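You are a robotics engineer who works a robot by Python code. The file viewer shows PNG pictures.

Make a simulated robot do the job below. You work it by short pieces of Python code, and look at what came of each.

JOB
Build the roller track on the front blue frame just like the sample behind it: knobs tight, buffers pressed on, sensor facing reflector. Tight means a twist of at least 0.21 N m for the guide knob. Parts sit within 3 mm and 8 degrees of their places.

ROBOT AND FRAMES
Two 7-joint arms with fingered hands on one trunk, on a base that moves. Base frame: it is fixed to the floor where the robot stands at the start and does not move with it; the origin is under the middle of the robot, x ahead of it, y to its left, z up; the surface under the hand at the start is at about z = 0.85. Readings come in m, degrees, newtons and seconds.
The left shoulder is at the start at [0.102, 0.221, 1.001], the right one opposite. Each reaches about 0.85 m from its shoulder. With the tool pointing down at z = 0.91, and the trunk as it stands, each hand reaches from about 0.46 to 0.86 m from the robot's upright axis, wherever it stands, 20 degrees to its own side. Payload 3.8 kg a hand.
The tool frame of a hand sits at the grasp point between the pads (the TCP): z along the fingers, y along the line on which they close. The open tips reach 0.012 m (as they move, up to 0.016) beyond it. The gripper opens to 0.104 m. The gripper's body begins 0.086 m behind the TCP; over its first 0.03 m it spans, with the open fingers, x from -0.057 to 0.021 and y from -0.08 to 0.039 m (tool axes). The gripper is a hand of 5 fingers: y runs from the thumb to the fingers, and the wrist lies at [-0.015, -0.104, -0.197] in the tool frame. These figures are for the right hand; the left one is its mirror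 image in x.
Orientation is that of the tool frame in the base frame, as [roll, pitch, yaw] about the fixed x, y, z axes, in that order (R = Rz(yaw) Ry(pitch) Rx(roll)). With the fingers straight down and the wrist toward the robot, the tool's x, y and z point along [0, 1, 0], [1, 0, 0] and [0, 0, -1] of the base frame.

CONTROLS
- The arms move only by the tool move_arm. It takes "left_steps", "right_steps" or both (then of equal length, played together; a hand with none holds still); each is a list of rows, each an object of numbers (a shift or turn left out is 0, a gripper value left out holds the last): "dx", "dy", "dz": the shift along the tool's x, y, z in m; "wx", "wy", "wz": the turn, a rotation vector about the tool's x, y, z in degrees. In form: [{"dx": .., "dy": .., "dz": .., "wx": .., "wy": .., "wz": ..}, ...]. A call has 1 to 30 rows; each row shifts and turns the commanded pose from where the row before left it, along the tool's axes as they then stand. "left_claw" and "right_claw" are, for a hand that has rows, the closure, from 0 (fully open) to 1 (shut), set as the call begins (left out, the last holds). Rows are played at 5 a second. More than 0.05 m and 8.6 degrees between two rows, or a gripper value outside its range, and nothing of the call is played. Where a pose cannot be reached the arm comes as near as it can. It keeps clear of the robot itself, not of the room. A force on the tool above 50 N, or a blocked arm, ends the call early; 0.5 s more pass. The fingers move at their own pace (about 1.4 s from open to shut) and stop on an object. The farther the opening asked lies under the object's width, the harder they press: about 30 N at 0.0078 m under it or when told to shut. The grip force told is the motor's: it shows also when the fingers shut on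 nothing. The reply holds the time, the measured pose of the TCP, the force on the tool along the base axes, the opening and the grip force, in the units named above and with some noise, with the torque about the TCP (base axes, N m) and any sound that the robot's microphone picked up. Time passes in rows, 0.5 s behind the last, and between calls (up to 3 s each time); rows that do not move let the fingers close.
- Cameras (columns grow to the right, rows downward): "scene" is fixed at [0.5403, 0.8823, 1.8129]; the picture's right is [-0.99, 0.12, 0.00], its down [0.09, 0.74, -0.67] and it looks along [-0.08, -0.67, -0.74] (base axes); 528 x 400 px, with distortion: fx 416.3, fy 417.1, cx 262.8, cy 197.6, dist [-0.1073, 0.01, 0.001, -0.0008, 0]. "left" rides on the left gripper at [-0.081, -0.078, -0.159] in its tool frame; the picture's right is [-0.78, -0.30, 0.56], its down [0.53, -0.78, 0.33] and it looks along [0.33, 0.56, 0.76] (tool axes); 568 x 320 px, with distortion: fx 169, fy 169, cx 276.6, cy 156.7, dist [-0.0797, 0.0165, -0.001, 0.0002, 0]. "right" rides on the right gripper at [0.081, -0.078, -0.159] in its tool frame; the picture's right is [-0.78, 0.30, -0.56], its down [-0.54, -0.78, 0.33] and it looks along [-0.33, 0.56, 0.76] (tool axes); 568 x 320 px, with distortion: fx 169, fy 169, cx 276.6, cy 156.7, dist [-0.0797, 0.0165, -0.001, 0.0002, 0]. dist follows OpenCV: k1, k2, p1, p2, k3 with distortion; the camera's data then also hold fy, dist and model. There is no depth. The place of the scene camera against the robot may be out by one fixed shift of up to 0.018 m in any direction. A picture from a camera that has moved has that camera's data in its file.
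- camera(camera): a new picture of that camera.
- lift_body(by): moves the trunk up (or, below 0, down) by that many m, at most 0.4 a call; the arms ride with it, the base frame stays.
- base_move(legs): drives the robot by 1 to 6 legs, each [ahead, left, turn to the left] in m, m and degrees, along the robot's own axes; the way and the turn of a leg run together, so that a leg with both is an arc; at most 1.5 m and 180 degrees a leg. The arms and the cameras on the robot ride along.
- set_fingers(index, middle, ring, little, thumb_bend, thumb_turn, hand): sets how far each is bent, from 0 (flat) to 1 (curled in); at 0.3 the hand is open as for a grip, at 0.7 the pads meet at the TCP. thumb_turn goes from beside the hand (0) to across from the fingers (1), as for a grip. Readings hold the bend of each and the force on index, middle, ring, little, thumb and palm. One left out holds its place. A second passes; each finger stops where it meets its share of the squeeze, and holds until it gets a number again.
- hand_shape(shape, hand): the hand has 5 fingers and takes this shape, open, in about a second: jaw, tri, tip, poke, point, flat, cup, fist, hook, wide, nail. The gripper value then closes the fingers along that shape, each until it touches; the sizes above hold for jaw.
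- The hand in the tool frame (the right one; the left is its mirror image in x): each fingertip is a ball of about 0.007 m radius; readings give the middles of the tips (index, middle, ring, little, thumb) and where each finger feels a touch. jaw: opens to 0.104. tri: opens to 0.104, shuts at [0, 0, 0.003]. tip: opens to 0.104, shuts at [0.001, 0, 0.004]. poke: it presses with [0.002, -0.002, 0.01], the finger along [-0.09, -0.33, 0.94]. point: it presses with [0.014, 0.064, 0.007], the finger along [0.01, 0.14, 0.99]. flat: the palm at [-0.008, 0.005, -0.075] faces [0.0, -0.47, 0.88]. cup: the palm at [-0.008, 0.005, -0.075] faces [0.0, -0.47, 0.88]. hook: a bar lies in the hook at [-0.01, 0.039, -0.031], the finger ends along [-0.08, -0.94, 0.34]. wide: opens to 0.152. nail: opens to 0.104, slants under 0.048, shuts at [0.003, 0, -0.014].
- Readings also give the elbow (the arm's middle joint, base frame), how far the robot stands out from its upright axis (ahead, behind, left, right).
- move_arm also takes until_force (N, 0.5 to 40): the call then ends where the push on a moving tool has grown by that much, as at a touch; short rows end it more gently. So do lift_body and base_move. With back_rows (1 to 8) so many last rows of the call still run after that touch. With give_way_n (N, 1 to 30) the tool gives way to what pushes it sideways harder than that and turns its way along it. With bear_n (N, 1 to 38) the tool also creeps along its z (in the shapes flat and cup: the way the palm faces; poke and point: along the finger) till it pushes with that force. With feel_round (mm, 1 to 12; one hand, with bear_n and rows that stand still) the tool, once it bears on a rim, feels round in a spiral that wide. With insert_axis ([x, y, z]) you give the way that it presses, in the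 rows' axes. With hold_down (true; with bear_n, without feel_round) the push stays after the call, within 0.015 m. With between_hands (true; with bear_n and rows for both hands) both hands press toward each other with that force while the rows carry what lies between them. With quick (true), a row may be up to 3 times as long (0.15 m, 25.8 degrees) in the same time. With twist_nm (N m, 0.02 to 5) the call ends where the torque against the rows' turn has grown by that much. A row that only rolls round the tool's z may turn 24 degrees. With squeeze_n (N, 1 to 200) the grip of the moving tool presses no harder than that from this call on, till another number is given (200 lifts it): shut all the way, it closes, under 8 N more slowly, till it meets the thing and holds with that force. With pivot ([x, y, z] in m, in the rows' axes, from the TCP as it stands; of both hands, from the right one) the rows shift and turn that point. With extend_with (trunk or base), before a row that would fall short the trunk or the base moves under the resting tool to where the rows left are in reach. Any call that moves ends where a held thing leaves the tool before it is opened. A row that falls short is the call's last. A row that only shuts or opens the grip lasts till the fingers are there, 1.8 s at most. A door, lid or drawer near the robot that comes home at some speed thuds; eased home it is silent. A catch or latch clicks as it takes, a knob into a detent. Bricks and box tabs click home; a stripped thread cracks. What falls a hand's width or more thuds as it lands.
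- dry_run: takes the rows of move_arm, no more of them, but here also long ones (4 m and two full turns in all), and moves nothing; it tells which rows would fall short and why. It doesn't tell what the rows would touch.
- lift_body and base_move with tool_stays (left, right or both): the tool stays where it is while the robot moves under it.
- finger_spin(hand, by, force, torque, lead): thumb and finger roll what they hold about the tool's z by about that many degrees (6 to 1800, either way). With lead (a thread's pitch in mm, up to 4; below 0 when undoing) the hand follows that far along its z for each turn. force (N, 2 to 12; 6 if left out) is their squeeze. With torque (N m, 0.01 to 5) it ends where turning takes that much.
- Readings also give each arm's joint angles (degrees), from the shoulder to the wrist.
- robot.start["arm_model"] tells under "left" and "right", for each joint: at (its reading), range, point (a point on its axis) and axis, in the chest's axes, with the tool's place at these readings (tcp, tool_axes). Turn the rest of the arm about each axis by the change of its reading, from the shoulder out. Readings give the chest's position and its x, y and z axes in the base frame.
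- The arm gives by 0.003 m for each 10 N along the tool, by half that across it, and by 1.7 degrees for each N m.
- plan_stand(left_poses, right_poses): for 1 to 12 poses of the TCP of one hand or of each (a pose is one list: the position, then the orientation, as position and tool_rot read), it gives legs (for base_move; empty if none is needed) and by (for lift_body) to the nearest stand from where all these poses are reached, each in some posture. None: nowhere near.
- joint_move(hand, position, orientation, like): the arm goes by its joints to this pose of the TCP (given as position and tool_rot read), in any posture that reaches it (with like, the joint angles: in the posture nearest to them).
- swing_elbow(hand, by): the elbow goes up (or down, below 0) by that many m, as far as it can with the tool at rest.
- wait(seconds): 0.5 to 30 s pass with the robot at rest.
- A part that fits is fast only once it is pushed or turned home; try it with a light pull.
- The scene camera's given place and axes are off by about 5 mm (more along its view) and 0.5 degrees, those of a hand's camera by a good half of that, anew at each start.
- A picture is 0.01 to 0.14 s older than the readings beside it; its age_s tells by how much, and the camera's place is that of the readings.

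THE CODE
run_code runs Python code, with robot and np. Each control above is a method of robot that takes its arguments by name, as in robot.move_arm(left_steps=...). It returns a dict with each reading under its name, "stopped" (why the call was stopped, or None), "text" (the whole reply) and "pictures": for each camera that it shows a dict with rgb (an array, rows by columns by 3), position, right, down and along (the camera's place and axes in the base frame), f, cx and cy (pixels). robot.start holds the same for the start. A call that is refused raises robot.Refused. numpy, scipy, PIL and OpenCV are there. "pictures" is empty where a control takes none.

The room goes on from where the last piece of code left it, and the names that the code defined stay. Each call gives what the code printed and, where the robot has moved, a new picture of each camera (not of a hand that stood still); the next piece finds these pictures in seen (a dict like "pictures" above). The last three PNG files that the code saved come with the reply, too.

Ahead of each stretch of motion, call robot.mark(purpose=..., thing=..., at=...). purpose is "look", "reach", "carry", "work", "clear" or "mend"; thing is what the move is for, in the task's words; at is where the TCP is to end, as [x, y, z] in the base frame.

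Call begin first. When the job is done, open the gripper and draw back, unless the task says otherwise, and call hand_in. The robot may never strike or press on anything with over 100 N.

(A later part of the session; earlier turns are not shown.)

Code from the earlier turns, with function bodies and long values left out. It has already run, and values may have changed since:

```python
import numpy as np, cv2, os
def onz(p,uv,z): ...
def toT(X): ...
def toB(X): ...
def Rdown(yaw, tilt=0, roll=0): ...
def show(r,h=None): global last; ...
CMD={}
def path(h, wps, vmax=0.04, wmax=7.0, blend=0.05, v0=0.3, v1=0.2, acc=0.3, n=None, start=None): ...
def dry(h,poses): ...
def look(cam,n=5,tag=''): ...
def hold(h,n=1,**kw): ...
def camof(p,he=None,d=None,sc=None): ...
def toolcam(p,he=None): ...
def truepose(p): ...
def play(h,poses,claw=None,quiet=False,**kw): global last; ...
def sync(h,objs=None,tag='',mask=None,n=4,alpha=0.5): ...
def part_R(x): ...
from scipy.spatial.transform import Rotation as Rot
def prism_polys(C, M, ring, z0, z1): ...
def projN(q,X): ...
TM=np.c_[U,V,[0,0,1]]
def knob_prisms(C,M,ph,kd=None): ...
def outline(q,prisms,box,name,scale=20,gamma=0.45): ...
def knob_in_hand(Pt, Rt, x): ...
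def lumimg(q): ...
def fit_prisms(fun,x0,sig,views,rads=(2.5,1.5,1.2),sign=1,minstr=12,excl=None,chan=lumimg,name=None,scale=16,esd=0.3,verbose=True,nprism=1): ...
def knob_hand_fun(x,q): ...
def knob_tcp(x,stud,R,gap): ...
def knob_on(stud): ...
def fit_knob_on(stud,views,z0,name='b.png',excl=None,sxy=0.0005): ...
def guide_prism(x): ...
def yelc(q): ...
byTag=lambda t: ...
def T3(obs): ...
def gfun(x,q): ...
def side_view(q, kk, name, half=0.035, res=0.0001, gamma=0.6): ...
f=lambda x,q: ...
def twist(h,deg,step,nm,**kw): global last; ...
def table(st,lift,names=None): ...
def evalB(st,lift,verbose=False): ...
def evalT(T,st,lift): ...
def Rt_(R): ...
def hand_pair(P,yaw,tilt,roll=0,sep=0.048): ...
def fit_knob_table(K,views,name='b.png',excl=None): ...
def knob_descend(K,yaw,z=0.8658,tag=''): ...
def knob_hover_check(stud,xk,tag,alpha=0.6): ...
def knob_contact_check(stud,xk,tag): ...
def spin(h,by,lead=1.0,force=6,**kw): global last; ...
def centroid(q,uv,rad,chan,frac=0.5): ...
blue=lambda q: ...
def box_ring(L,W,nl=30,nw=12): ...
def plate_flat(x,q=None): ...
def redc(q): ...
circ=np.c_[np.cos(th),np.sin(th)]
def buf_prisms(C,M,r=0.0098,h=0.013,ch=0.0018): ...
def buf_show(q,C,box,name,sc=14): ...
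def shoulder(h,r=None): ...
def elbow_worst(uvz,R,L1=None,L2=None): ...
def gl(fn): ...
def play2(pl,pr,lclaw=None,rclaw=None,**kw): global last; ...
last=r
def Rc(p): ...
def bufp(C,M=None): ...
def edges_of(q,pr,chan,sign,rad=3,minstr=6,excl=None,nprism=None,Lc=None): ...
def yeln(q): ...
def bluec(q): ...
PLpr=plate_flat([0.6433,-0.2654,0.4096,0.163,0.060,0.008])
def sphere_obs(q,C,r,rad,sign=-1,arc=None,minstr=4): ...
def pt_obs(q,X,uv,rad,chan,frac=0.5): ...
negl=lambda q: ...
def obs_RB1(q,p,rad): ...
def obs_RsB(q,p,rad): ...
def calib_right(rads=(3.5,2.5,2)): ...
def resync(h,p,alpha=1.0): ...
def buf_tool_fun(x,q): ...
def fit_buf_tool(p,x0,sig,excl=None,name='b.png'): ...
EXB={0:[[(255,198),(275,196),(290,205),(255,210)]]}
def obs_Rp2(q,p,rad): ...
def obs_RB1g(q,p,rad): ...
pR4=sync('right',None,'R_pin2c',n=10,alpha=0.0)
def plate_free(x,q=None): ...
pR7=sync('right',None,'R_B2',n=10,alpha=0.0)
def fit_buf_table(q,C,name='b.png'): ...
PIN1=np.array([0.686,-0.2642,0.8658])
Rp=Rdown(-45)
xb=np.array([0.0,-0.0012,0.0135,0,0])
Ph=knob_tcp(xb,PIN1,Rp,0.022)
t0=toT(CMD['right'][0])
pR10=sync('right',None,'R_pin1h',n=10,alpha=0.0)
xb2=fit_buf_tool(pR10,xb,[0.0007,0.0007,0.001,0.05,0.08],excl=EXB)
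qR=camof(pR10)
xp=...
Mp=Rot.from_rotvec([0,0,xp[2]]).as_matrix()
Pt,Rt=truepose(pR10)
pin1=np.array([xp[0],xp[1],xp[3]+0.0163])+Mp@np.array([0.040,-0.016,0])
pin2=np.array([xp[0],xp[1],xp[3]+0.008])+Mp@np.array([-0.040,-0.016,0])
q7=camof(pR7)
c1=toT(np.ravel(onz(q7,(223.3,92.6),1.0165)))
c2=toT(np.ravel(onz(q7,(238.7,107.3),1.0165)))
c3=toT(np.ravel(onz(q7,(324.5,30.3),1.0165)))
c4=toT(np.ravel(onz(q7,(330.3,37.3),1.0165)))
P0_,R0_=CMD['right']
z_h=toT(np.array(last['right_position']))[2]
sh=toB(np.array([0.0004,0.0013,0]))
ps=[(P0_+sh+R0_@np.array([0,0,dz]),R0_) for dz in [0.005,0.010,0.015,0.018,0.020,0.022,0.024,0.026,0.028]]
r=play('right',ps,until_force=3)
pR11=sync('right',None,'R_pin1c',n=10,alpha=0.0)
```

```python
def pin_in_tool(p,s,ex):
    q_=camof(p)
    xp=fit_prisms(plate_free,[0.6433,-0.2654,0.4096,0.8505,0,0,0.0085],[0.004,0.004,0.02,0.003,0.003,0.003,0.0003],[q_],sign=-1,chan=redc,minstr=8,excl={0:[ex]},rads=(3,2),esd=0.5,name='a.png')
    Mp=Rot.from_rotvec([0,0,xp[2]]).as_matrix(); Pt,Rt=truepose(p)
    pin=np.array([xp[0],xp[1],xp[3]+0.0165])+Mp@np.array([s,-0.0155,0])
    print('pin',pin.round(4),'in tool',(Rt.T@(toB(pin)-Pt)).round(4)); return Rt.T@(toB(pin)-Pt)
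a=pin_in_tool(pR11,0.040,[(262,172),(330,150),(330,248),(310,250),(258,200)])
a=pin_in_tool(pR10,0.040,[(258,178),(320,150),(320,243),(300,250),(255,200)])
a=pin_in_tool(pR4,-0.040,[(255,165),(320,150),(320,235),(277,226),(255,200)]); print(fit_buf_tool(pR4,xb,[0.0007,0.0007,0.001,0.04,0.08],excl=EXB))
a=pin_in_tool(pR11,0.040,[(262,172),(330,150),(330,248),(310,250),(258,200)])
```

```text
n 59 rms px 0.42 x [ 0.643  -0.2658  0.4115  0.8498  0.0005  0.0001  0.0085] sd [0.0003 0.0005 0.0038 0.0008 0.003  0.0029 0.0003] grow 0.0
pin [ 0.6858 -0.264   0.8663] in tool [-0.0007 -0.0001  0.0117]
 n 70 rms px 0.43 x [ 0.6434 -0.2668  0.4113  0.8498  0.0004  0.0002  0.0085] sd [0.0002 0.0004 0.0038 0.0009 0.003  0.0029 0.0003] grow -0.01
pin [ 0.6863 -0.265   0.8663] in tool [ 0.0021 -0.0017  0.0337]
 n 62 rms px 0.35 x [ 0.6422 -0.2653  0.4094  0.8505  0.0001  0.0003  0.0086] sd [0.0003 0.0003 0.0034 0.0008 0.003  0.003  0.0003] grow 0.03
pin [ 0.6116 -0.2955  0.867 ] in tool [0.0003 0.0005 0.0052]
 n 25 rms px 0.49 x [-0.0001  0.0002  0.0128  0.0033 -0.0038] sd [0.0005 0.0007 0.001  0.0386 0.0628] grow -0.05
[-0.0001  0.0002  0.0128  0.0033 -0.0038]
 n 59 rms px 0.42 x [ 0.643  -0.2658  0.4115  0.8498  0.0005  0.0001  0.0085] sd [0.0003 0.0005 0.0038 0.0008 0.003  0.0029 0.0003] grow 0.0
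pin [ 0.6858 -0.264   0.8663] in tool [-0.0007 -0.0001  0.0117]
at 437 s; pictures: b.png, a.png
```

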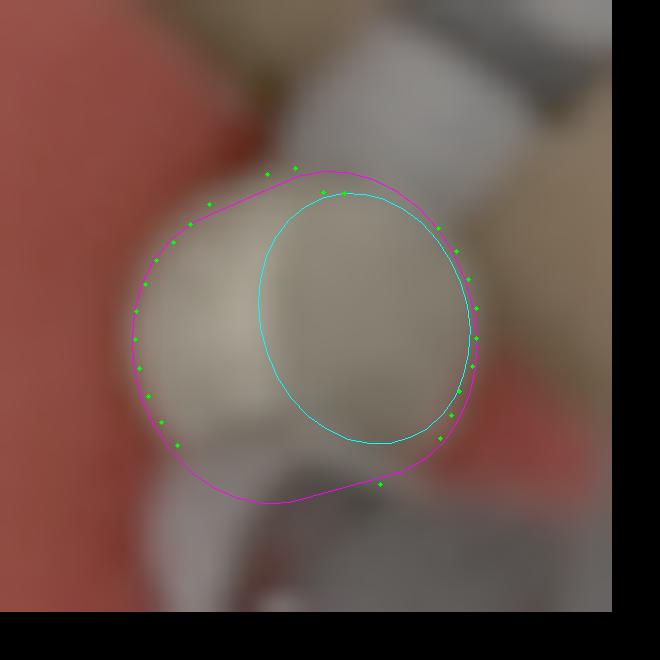

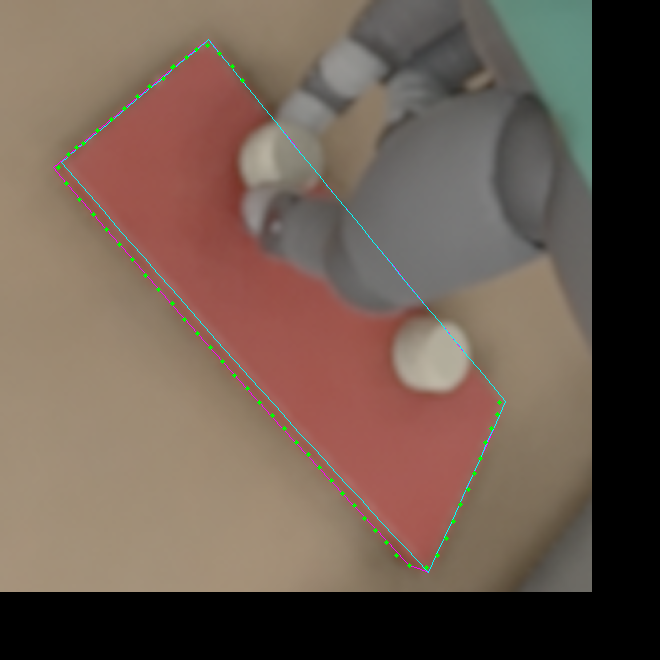

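```python
P0_,R0_=CMD['right']; z_h=toT(np.array(last['right_position']))[2]
ps=[(P0_+R0_@np.array([dx,0,dz]),R0_) for dx,dz in [(-0.001,-0.0003),(-0.0017,0.0),(-0.0017,0.0015),(-0.0017,0.003),(-0.0017,0.0045),(-0.0017,0.006)]]
r=play('right',ps,until_force=3)
print('went down',z_h-toT(np.array(r['right_position']))[2], r.get('heard'))
pR12=sync('right',None,'R_pin1c2',n=10,alpha=0.0)
xb3=fit_buf_tool(pR12,xb2,[0.0007,0.0007,0.001,0.04,0.08],excl=EXB)
a=pin_in_tool(pR12,0.040,[(262,172),(330,150),(330,248),(310,250),(258,200)])
```

```text
t 438.1 stopped: None
right uvz [ 0.6843 -0.2663  0.8725] F [ 0.7 -0.3  1.3] T [-0.   -0.01  0.01] w 0.0134 gf 13.5 ff [14.8, 0.1, 0.0, 0.1, 13.1, 0.0] q [95.7, 68.4, -100.2, 103.6, -130.9, 84.0, -77.9] elb [ 0.375 -0.433  1.138]
 rows 6 err mm [-1.8 -1.4  0.5] deg [ 0.07 -0.35 -0.1 ]
right_touch: [[0.0009, 0.0085, 0.0036], -, -, -, [0.0012, -0.0113, 0.0025]]
went down 0.005499999999999949 None
 true-cmd mm [-1.2 -1.4 -0.1] deg [ 0.15 -0.31 -0.07]
 n 22 rms px 0.19 x [ 0.0004 -0.      0.0131  0.0202 -0.0121] sd [0.0005 0.0005 0.0008 0.0392 0.0586] grow -0.0
 n 68 rms px 0.41 x [ 0.6432 -0.2665  0.4134  0.8492  0.0004 -0.0001  0.0085] sd [0.0002 0.0004 0.0037 0.0007 0.003  0.0029 0.0003] grow 0.02
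pin [ 0.6861 -0.2646  0.8657] in tool [ 0.002  -0.0004  0.0063]
at 438 s; pictures: scene, right, b.png, a.png
```

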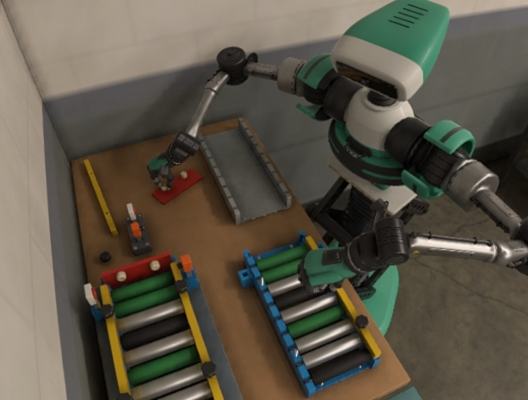

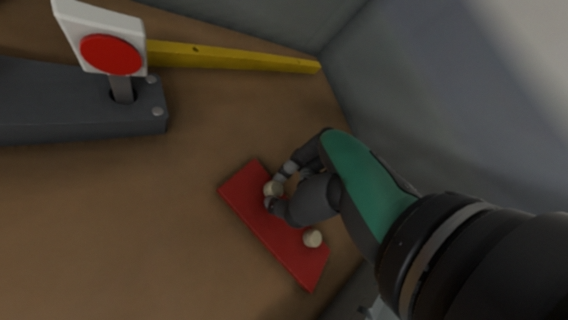

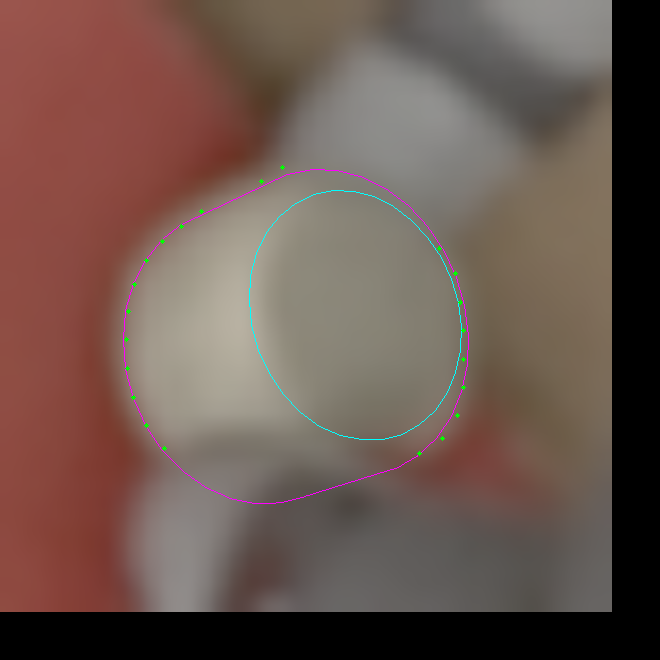

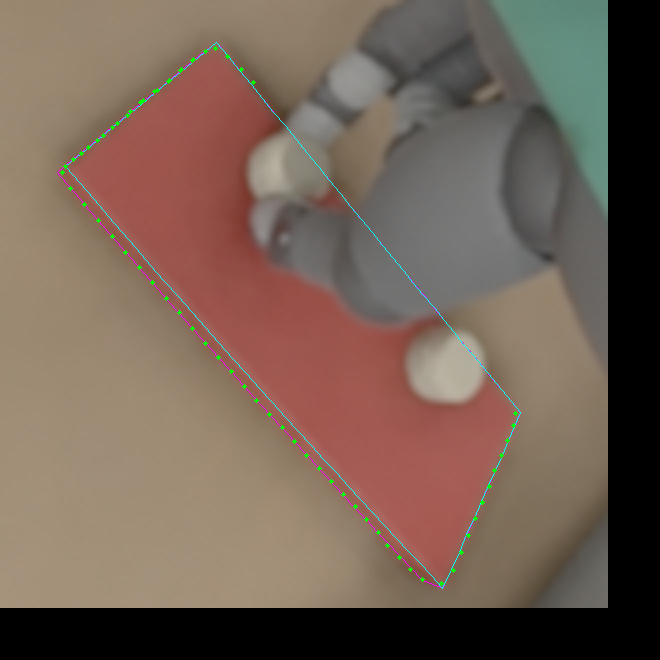

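```python
robot.mark(purpose='work',thing='second buffer',at=[float(a) for a in toB(np.array([PIN1[0],PIN1[1],0.871]))])
P0_,R0_=CMD['right']
ps=[(P0_+R0_@np.array([0.0005,0,dz]),R0_) for dz in np.arange(1,9)*0.0015]
r=play('right',ps,until_force=22,claw=1.0,squeeze_n=25)
print(r.get('heard'), r['right_fingertips'])
```

```text
t 440.0 stopped: None
right uvz [ 0.6858 -0.2653  0.8721] F [-2.4 -2.1 19.8] T [-0.11 -0.2  -0.05] w 0.0105 gf 24.5 ff [44.3, 0.1, 0.0, 0.0, 26.7, 0.0] q [95.2, 68.1, -100.3, 103.3, -132.0, 83.5, -77.1] elb [ 0.375 -0.432  1.139]
 rows 8 err mm [-0.6 -0.7 12.1] deg [-0.   -1.27 -0.31]
right_touch: [[0.0012, 0.0097, 0.0072], -, -, -, [0.0013, -0.0123, 0.0017]]
None [[0.0013, 0.0107, 0.0045], [-0.008, -0.0022, -0.0588], [-0.025, -0.0041, -0.0647], [-0.0371, -0.0052, -0.069], [0.0011, -0.0169, 0.0033]]
at 440 s; pictures: scene
```

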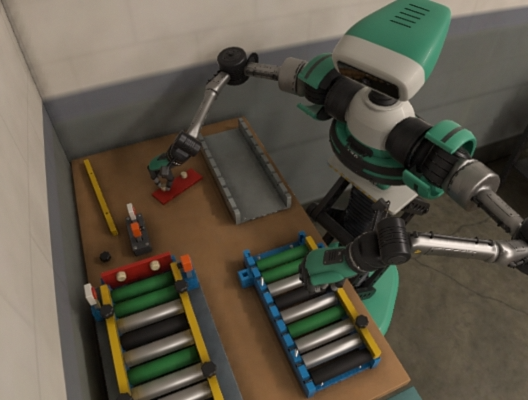

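```python
robot.mark(purpose='mend',thing='second buffer',at=[float(a) for a in toB(np.array([PIN1[0],PIN1[1],0.873]))])
P0_,R0_=CMD['right']
r=play('right',[(P0_+R0_@np.array([0,0,-dz]),R0_) for dz in (0.006,0.0115)])
P0_,R0_=CMD['right']
r=play('right',[(P0_,R0_)]*2,claw=0.70)
r=play('right',[(P0_+R0_@np.array([0.0005,0,-0.004]),R0_)])
r=hold('right',1,claw=1.0,squeeze_n=25)
print(r['right_fingertips'])
pR13=sync('right',None,'R_pin1r',n=10,alpha=0.0)
xb3=fit_buf_tool(pR13,[0.0004,0,0.0155,0,0],[0.0007,0.0007,0.002,0.02,0.02],excl=EXB)
```

```text
t 440.7 stopped: None
right uvz [ 0.6842 -0.2645  0.8722] F [0.2 1.  0.4] T [ 0.01 -0.02 -0.01] w 0.0102 gf 25.2 ff [25.5, 0.0, 0.0, 0.1, 24.5, 0.1] q [95.5, 68.3, -99.9, 103.5, -131.0, 84.1, -78.0] elb [ 0.375 -0.431  1.135]
 rows 2 err mm [-2.2  0.1  0.7] deg [ 0.07 -0.21 -0.1 ]
right_touch: [[0.0007, 0.0074, 0.002], -, -, -, [0.0003, -0.0122, 0.0018]]
t 442.3 stopped: None
right uvz [ 0.6842 -0.2647  0.8726] F [ 0.5 -0.   0.9] T [ 0.01 -0.02 -0.02] w 0.0329 gf 0.0 ff [0.0, 0.1, 0.1, 0.1, 0.0, 0.0] q [95.5, 68.2, -99.9, 103.4, -130.9, 84.0, -78.1] elb [ 0.375 -0.431  1.135]
 rows 2 err mm [-2.2 -0.1  1.1] deg [ 0.14 -0.14 -0.1 ]
left_mean force: [-0.09, 0.07, -0.04] |right_mean force: [0.0, -0.02, 0.03]
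t 442.8 stopped: None
right uvz [ 0.6856 -0.2656  0.8766] F [-0.6  0.3 -0.2] T [-0.02 -0.01  0.  ] w 0.0325 gf 0.1 ff [0.1, 0.1, 0.0, 0.0, 0.0, 0.1] q [95.8, 68.3, -99.6, 103.5, -130.6, 84.4, -78.4] elb [ 0.375 -0.431  1.14 ]
 rows 1 err mm [-1.1 -1.4  1.1] deg [ 0.14 -0.14 -0.1 ]
t 444.5 stopped: None
right uvz [ 0.6865 -0.2645  0.8823] F [-0.3 -0.1  9.6] T [ 0.01  0.02 -0.03] w 0.0111 gf 0.1 ff [0.0, 0.0, 0.0, 0.1, 0.0, 0.1] q [96.2, 68.4, -99.2, 103.7, -130.4, 84.8, -78.7] elb [ 0.373 -0.434  1.14 ]
heard snap
 rows 1 err mm [-0.2 -0.3  6.8] deg [ 0.28 -0.57 -0.1 ]
left_mean force: [0.23, -0.12, -0.01] |right_mean force: [-0.38, 0.17, 2.93] |heard: snap
[[0.002, 0.004, 0.0006], [-0.0079, -0.0041, -0.0532], [-0.0247, -0.0067, -0.0604], [-0.0366, -0.0069, -0.0674], [-0.0008, -0.004, 0.0002]]
 true-cmd mm [-0.4 -0.   7.1] deg [ 0.23 -0.61 -0.11]
 n 11 rms px 0.59 x [-0.     -0.0005  0.0157  0.0007 -0.0004] sd [0.0006 0.0007 0.0014 0.0198 0.0197] grow -0.01
at 445 s; pictures: scene, right, b.png
```

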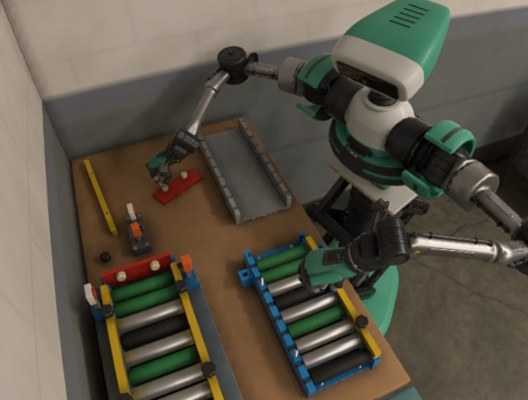

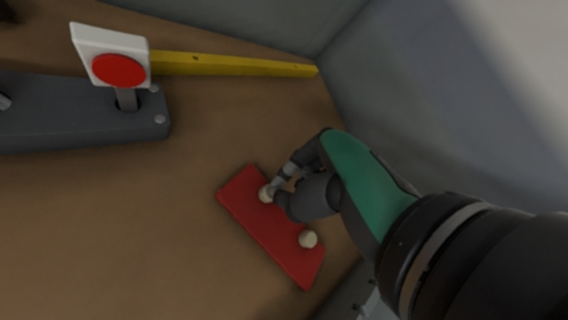

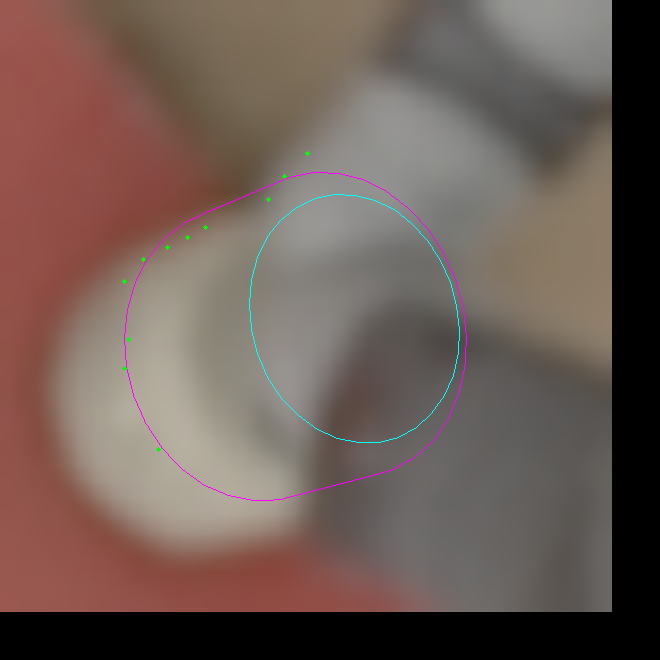

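```python
robot.mark(purpose='work',thing='second buffer',at=[float(a) for a in toB(np.array([PIN1[0],PIN1[1],0.881]))])
P0_,R0_=CMD['right']
r=play('right',[(P0_+R0_@np.array([0,0,dz]),R0_) for dz in (0.002,0.004,0.006)],until_force=11); print(r.get('heard'),r['right_fingertips'])
PLc=np.array([0.643,-0.266]); PLa=0.412; av=np.array([np.cos(PLa),np.sin(PLa)])
SG=-0.032
Rg=Rdown(np.degrees(PLa)-90+3); Pg=np.r_[PLc+SG*av,0.8625]
robot.mark(purpose='reach',thing='stop plate',at=[float(a) for a in toB(Pg)])
t0=toT(CMD['right'][0])
ps=path('right',[(t0+[0,0,0.04],None),(Pg+[0,0,0.055],Rg)],blend=0.025,v1=0.2)
print(len(ps),dry('right',ps+[(toB(Pg),Rg)])[:60])
r=play('right',ps,claw=0.6)
r=robot.hand_shape(shape='jaw',hand='right'); last=r; show(r,'right')
pR14=sync('right',None,'R_plh',n=10,alpha=0.5); qR=camof(pR14)
outline(qR,PLpr,(140,100,320,270),'a.png',6,0.6);
```

```text
t 445.3 stopped: stopped in row 2 (right hand): the held thing left the tool; the commanded pose is now the measured one
right uvz [ 0.6862 -0.2637  0.885 ] F [-1.8  0.4  3.8] T [-0.    0.03  0.05] w 0.0033 gf 24.5 ff [0.0, 0.0, 0.1, 0.0, 0.0, 0.0] q [96.3, 68.6, -99.0, 103.9, -130.3, 85.0, -78.8] elb [ 0.375 -0.434  1.14 ]
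 rows 3 err mm [0. 0. 0.] deg [-0. -0.  0.]
None [[0.001, 0.0068, 0.0028], [-0.0086, -0.0037, -0.0483], [-0.0254, -0.0065, -0.057], [-0.0362, -0.0077, -0.063], [-0.0002, -0.0034, 0.0017]]
7 every row is in reach
right fingertips at the last pose, as 
t 447.2 stopped: None
right uvz [ 0.6157 -0.2798  0.9153] F [ 0.5 -0.9  0.5] T [-0.03 -0.03 -0.02] w 0.041 gf 0.0 ff [0.0, 0.0, 0.0, 0.1, 0.0, 0.0] q [97.4, 73.9, -95.6, 115.8, -125.1, 103.3, -61.5] elb [ 0.353 -0.451  1.145]
 rows 7 err mm [ 2.  -1.  -2.2] deg [-0.09 -0.04 -0.11]
t 448.1 stopped: None
right uvz [ 0.616  -0.2799  0.9152] F [ 0.4  0.5 -0.3] T [ 0.    0.   -0.01] w 0.0942 gf 0.1 ff [0.0, 0.1, 0.0, 0.0, 0.0, 0.0] q [97.4, 73.9, -95.6, 115.8, -125.1, 103.2, -61.6] elb [ 0.351 -0.451  1.144]
 true-cmd mm [ 2.  -0.7 -2.3] deg [-0.12 -0.1  -0.04]
at 450 s; pictures: scene, right, a.png
```

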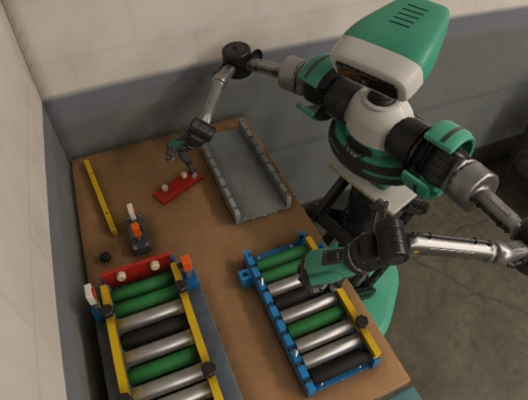

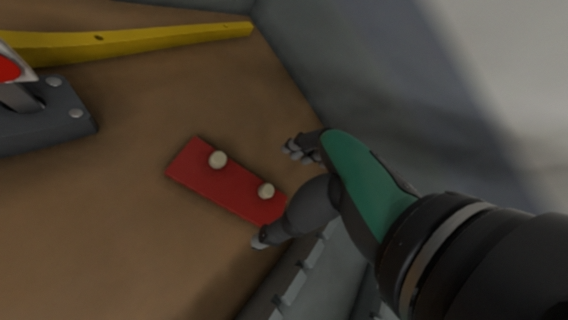

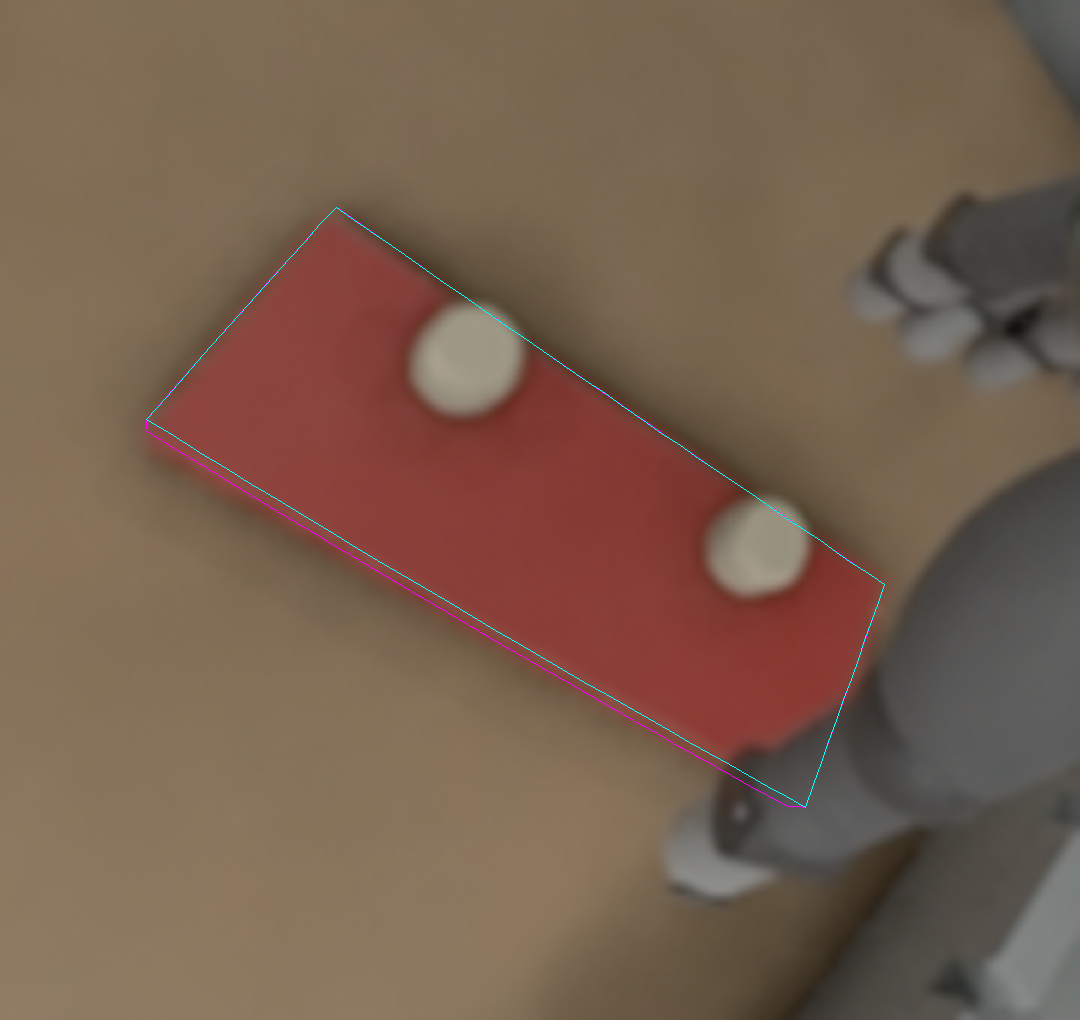

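```python
Sx=look('scene',8); qS=camof(Sx)
xp=fit_prisms(plate_free,[0.6433,-0.2654,0.4096,0.8495,0,0,0.0095],[0.004,0.004,0.03,0.002,0.003,0.003,0.0005],[qR],sign=-1,chan=redc,minstr=8,excl={0:[[(258,222),(284,205),(300,205),(300,250),(258,250)],[(208,146),(232,146),(232,162),(208,162)],[(258,178),(280,178),(280,195),(258,195)]]},rads=(3,2),esd=0.5,name='a.png')
Mp=Rot.from_rotvec([0,0,xp[2]]).as_matrix()
for s_ in (0.04,-0.04):
    pb=np.array([xp[0],xp[1],xp[3]+xp[6]])+Mp@np.array([s_,-0.0155,0])
    xx=fit_prisms(lambda x,q: bufp(toB(pb+x)),[0,0,0],[0.0005,0.0005,0.004],[qR],sign=-1,chan=bluec,minstr=4,name='b.png' if s_>0 else 'c.png',nprism=2,rads=(3,2,1.5),esd=0.5)
PLc=xp[:2].copy(); PLa=xp[2]; av=np.array([np.cos(PLa),np.sin(PLa)])
Rg=Rdown(np.degrees(PLa)-90+3); Pg=np.r_[PLc+SG*av,0.8625]
for (Ph,yw,tl) in [((0.58,0.12,1.03),10,-55),((0.58,0.10,1.05),5,-52),((0.60,0.12,1.03),10,-52)]:
    Rr,Pl,Rl=hand_pair(Ph,yw,tl)
    st_=(toB(Pg),Rg)
    pr=path('right',[(Pg+[0,0,0.07],Rg),((0.61,-0.08,1.02),Rdown(-28,-25)),(np.array(Ph),Rr)],blend=0.05,start=st_)
    d1=dry('right',[(toB(Pg),Rg)]+pr)
    Pa=Pl-toT(Rl[:,2])*0.06
    pl=path('left',[(Pa,Rl),(Pl,Rl)],blend=0.02)
    d2=dry('left',pl)
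    print(Ph,len(pr),d1[:200],'|',len(pl),d2[:200])
```

```text
n 55 rms px 0.49 x [ 0.6426 -0.2651  0.4303  0.8489 -0.0001 -0.0006  0.0097] sd [0.0004 0.0005 0.0047 0.0016 0.003  0.0031 0.0005] grow 0.22
 n 37 rms px 0.22 x [-0.0004 -0.0002  0.0003] sd [0.0003 0.0005 0.0013] grow -0.08
 n 38 rms px 0.22 x [-0.0006  0.0001  0.0006] sd [0.0003 0.0005 0.001 ] grow -0.11
(0.58, 0.12, 1.03) 18 every row is in reach
right fingertips at the last pose, as now bent (base frame): [[0.557, 0.289, 1.076], [0.567, 0.274, 1.076], [0.571, 0.258, 1.078], [0.563, 0.236, 1.088], [0.499, 0.254, 0.98]] | 13 every row is in reach
left fingertips at the last pose, as now bent (base frame): [[0.543, 0.328, 1.024], [0.54, 0.337, 1.085], [0.535, 0.353, 1.094], [0.533, 0.364, 1.1], [0.498, 0.307, 1.06]]
(0.58, 0.1, 1.05) 17 every row is in reach
right fingertips at the last pose, as now bent (base frame): [[0.567, 0.267, 1.094], [0.575, 0.252, 1.094], [0.577, 0.236, 1.096], [0.568, 0.214, 1.107], [0.5, 0.236, 1.002]] | 12 every row is in reach
left fingertips at the last pose, as now bent (base frame): [[0.553, 0.307, 1.042], [0.554, 0.317, 1.103], [0.551, 0.333, 1.112], [0.55, 0.345, 1.117], [0.508, 0.291, 1.08]]
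(0.6, 0.12, 1.03) 18 every row is in reach
right fingertips at the last pose, as now bent (base frame): [[0.579, 0.295, 1.075], [0.588, 0.28, 1.074], [0.592, 0.265, 1.077], [0.585, 0.242, 1.087], [0.515, 0.258, 0.982]] | 13 left hand would fall short: row 10 (row 10: the arm is stretched; short by 0.007 m and 2.0 degrees; another posture of the arm reaches the last pose; with extend_with the robot looks for a place from
at 456 s; pictures: scene, a.png, b.png, c.png
```

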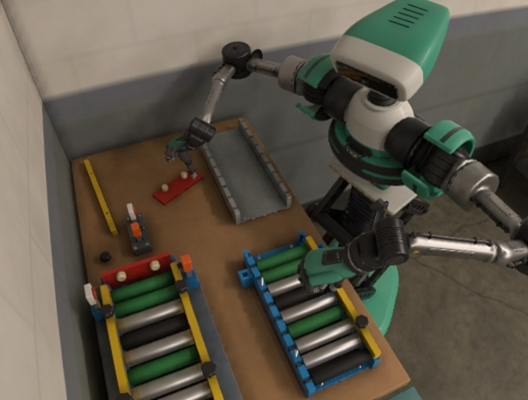

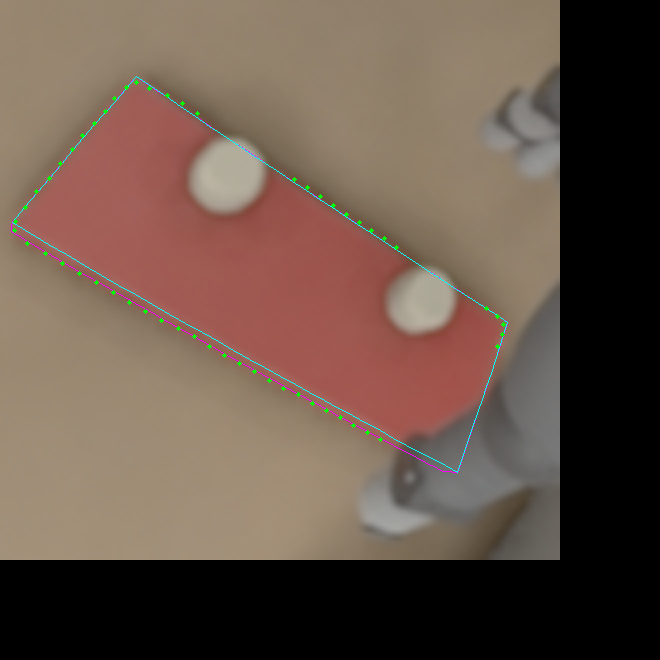

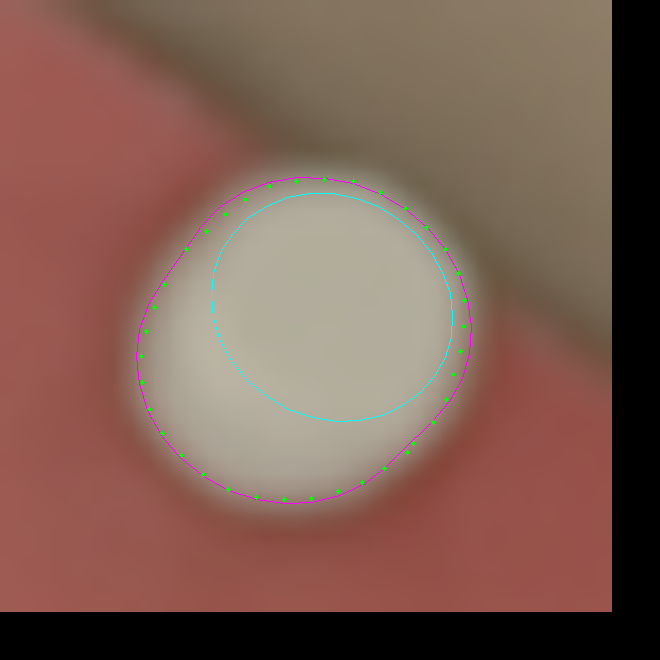

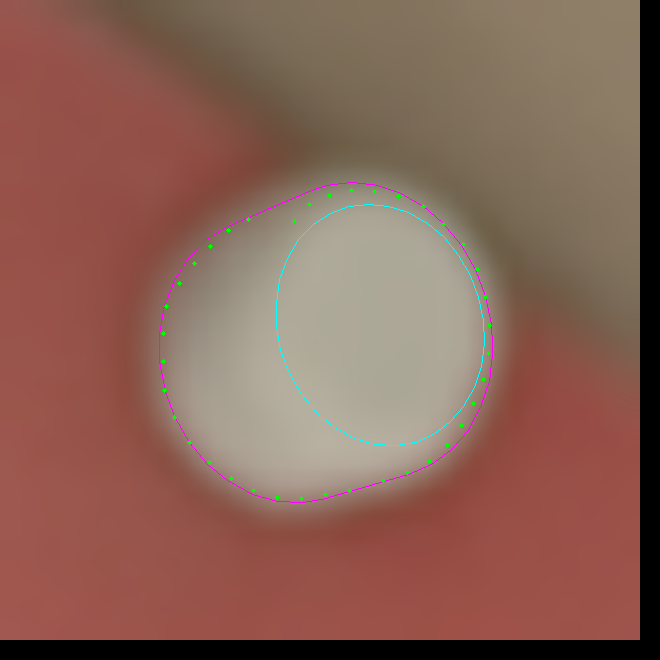

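```python
Rg=Rdown(np.degrees(PLa)-90+3,-1.0); Pg=np.r_[PLc+SG*av,0.8625]
ps=path('right',[(Pg+[0,0,0.03],Rg),(Pg+[0,0,0.006],Rg)],vmax=0.014,blend=0.012,v1=0.4)
ps+=[(toB(Pg+[0,0,dz]),Rg) for dz in (0.004,0.002,0.0005,-0.001,-0.0025,-0.004)]
r=play('right',ps,claw=0.29,until_force=3.5)
print(r['right_fingertips'])
pR15=sync('right',None,'R_plg',n=8,alpha=0.0); qR=camof(pR15); Pt,Rt=truepose(pR15)
print('plate centre in tool',Rt.T@(toB(np.r_[PLc,0.8545])-Pt), 'tips z',[round(float((Pt+Rt@np.array(t_))[2]),4) for t_ in r['right_fingertips']])
outline(qR,plate_free([PLc[0],PLc[1],PLa,0.8495,0,0,0.0095]),(150,80,330,250),'a.png',6,0.6);
```

```text
t 461.4 stopped: stopped in row 12 (right hand): the force on the tool changed by as much as was asked; the commanded pose now lies on the row's line, as far along as the tool got
right uvz [ 0.6137 -0.2796  0.8617] F [-0.1 -0.2  0.9] T [0.07 0.01 0.  ] w 0.0732 gf 0.1 ff [0.0, 0.0, 0.1, 0.1, 1.2, 0.1] q [91.6, 72.5, -98.4, 114.3, -129.9, 97.7, -58.2] elb [ 0.358 -0.449  1.133]
 rows 12 err mm [ 0.1 -1.2  0. ] deg [ 0.22  0.23 -0.06]
right_touch: [-, -, -, -, [0.0031, -0.0513, 0.0113]]
[[0.0054, 0.0434, 0.0034], [-0.0117, 0.0441, 0.0038], [-0.0265, 0.0449, -0.0001], [-0.0427, 0.0464, -0.0145], [0.0, -0.0448, 0.0034]]
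 true-cmd mm [ 0.1 -1.  -0.3] deg [ 0.22  0.22 -0.03]
plate centre in tool [0.0324 0.0006 0.0069] tips z [0.8585, 0.8582, 0.8621, 0.8765, 0.8575]
at 461 s; pictures: scene, right, a.png
```

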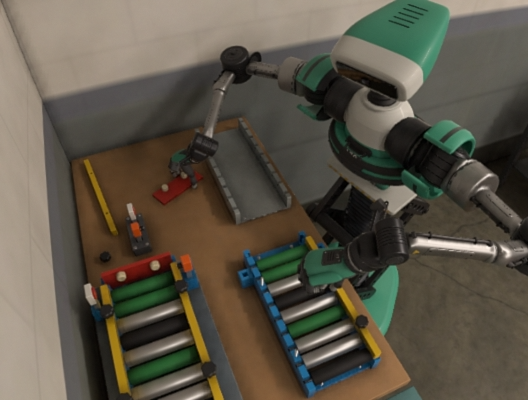

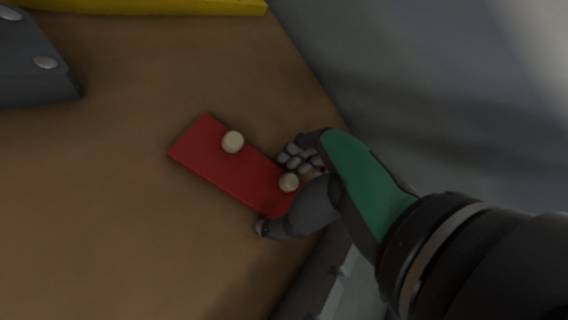

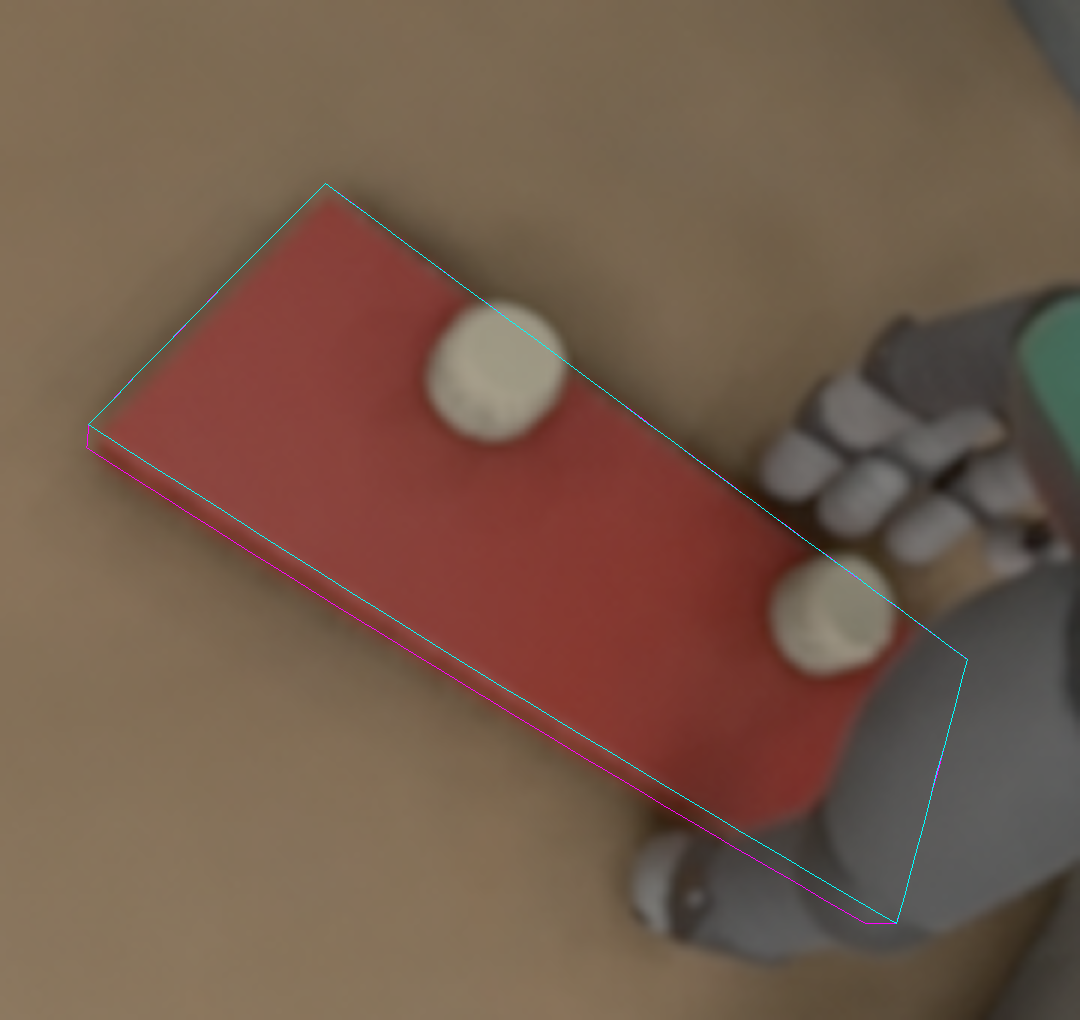

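```python
P0_,R0_=CMD['right']; Rg=Rdown(np.degrees(PLa)-90+3,-0.1)
r=play('right',[(P0_+np.array([0,0,-0.001]),Rg)])
r=hold('right',5,claw=1.0,squeeze_n=18,bear_n=4)
print(r['right_fingertips'], r['right_bend'])
pR16=sync('right',None,'R_plc',n=8,alpha=0.0); qR=camof(pR16)
outline(qR,plate_free([PLc[0],PLc[1],PLa,0.8495,0,0,0.0095]),(150,80,330,250),'a.png',6,0.6);
```

```text
t 461.9 stopped: None
right uvz [ 0.6137 -0.28    0.8618] F [ 0.3 -0.2  2.2] T [-0.11 -0.04  0.  ] w 0.0731 gf 0.0 ff [0.0, 2.5, 0.1, 0.0, 0.0, 0.0] q [91.6, 72.9, -98.3, 114.3, -129.5, 97.1, -58.5] elb [ 0.357 -0.449  1.133]
 rows 1 err mm [ 0.1 -1.5  1.1] deg [ 0.05 -0.09  0.04]
right_touch: [-, [-0.0095, 0.044, 0.0129], -, -, -]
t 463.6 stopped: None
right uvz [ 0.6137 -0.2795  0.8619] F [-1.1  0.7  3.6] T [-0.01 -0.05 -0.02] w 0.0541 gf 17.5 ff [7.3, 3.5, 1.3, 0.1, 12.1, 0.0] q [91.6, 72.8, -98.3, 114.2, -129.6, 97.2, -58.5] elb [ 0.355 -0.446  1.132]
 rows 5 err mm [ 0.1 -1.1  0. ] deg [-0.13 -0.18 -0.06]
left_mean force: [-0.12, -0.02, -0.03] |right_mean force: [-0.09, -0.57, 3.6] |right_touch: [[0.0073, 0.0291, 0.0064], [-0.0102, 0.0259, 0.0045], [-0.0265, 0.0255, 0.0019], -, [-0.0001, -0.035, 0.004]]
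[[0.0063, 0.0317, 0.0034], [-0.0109, 0.0313, 0.0041], [-0.0272, 0.0301, 0.0], [-0.0428, 0.0284, -0.012], [0.0001, -0.0388, 0.0034]] [0.51, 0.52, 0.53, 0.55, 0.47, 1.0]
 true-cmd mm [ 0.  -0.7 -0.4] deg [-0.12 -0.11 -0.05]
at 464 s; pictures: scene, right, a.png
```

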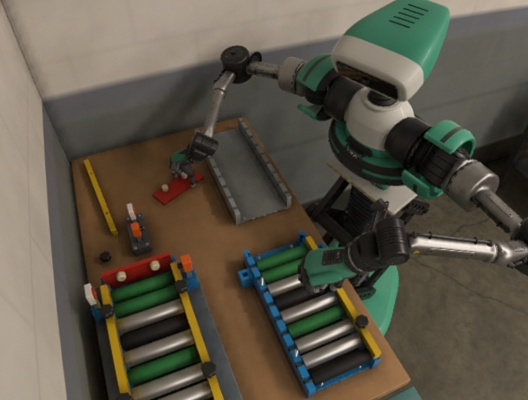

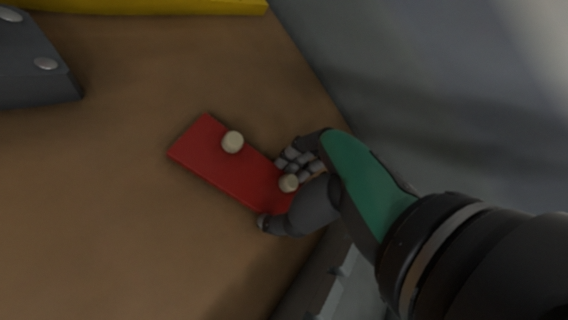

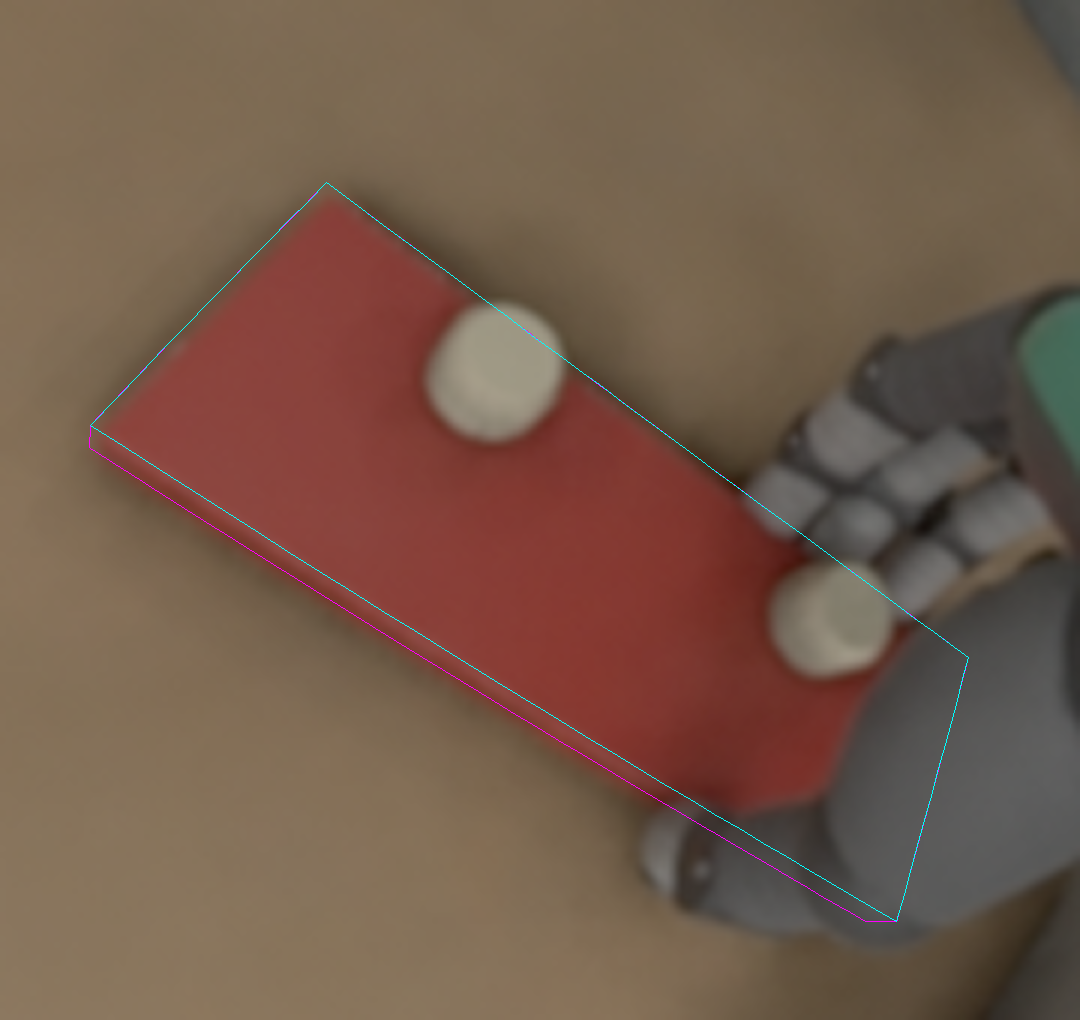

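```python
robot.mark(purpose='carry',thing='stop plate',at=[float(a) for a in toB(np.array([0.565,0.13,1.03]))])
r=hold('right',2,claw=1.0,squeeze_n=28)
P0_,R0_=CMD['right']
r=play('right',[(P0_+np.array([0,0,dz]),R0_) for dz in (0.003,0.008,0.015,0.022,0.022,0.022,0.022)])
print(r['right_fingertips'],r['right_ft_torque'])
pR17=sync('right',None,'R_pll',n=8,alpha=0.0); qt=toolcam(pR17)
MPR=np.array([[1,0,0],[0,-1,0],[0,0,-1.]])   # plate axes (a,b,n) in the right tool frame
def plate_parts(C,M):
    pr=[prism_polys(C,M,box_ring(0.163,0.060),-0.0048,0.0048)]
    return pr
def plate_tool_R(x,q=None):
    return plate_parts(np.array(x[:3]),Rot.from_rotvec(x[3:6]).as_matrix()@MPR)
EXP={0:[[(250,205),(285,205),(272,160),(320,150),(320,250),(250,250)],[(222,128),(250,128),(250,146),(222,146)]]}
xpr=fit_prisms(plate_tool_R,[0.032,-0.002,0.007,0,0,0.05],[0.003,0.002,0.001,0.03,0.1,0.1],[qt],sign=-1,chan=redc,minstr=8,excl=EXP,rads=(5,3,2),esd=0.5,name='a.png')
```

```text
t 464.3 stopped: None
right uvz [ 0.6138 -0.2797  0.8618] F [-0.8  0.1  4.1] T [-0.01  0.   -0.03] w 0.0476 gf 28.4 ff [16.0, 8.4, 4.4, 0.0, 28.3, 0.1] q [91.6, 72.8, -98.2, 114.2, -129.5, 97.1, -58.6] elb [ 0.355 -0.446  1.132]
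 rows 2 err mm [ 0.2 -1.2 -0.1] deg [ 0.05 -0.09  0.04]
left_mean force: [-0.01, -0.19, -0.17] |right_mean force: [-0.46, 0.04, 3.87] |right_touch: [[0.0065, 0.0283, 0.0051], [-0.01, 0.0259, 0.0034], [-0.0271, 0.0254, 0.0023], -, [-0.0002, -0.033, 0.0029]]
t 465.7 stopped: None
right uvz [ 0.6128 -0.2798  0.8815] F [ 0.1 -0.3 -2.9] T [-0.05  0.08 -0.01] w 0.0466 gf 27.9 ff [14.3, 8.6, 5.1, 0.0, 27.6, 0.0] q [93.1, 73.7, -96.6, 115.3, -128.0, 99.4, -60.3] elb [ 0.354 -0.451  1.137]
 rows 7 err mm [-0.8 -1.4 -2.4] deg [ 0.04  0.13 -0.16]
left_mean force: [-0.28, 0.27, -0.19] |right_mean force: [0.37, 0.07, -2.65] |right_touch: [[0.0056, 0.027, 0.0044], [-0.0113, 0.0264, 0.0046], [-0.0267, 0.0254, 0.0015], -, [-0.0005, -0.0327, 0.0029]]
[[0.006, 0.0316, 0.0039], [-0.0109, 0.0313, 0.0041], [-0.0269, 0.0292, -0.0003], [-0.0432, 0.0279, -0.0115], [0.0014, -0.0375, 0.0024]] [-0.07, 0.06, -0.01]
 true-cmd mm [-0.7 -2.1 -1.8] deg [ 0.01  0.16 -0.14]
 n 40 rms px 0.42 x [ 0.0307 -0.0005  0.0074  0.0108 -0.0522  0.0789] sd [0.0006 0.0005 0.001  0.0253 0.0282 0.0119] grow -0.03
at 466 s; pictures: scene, right, a.png
```

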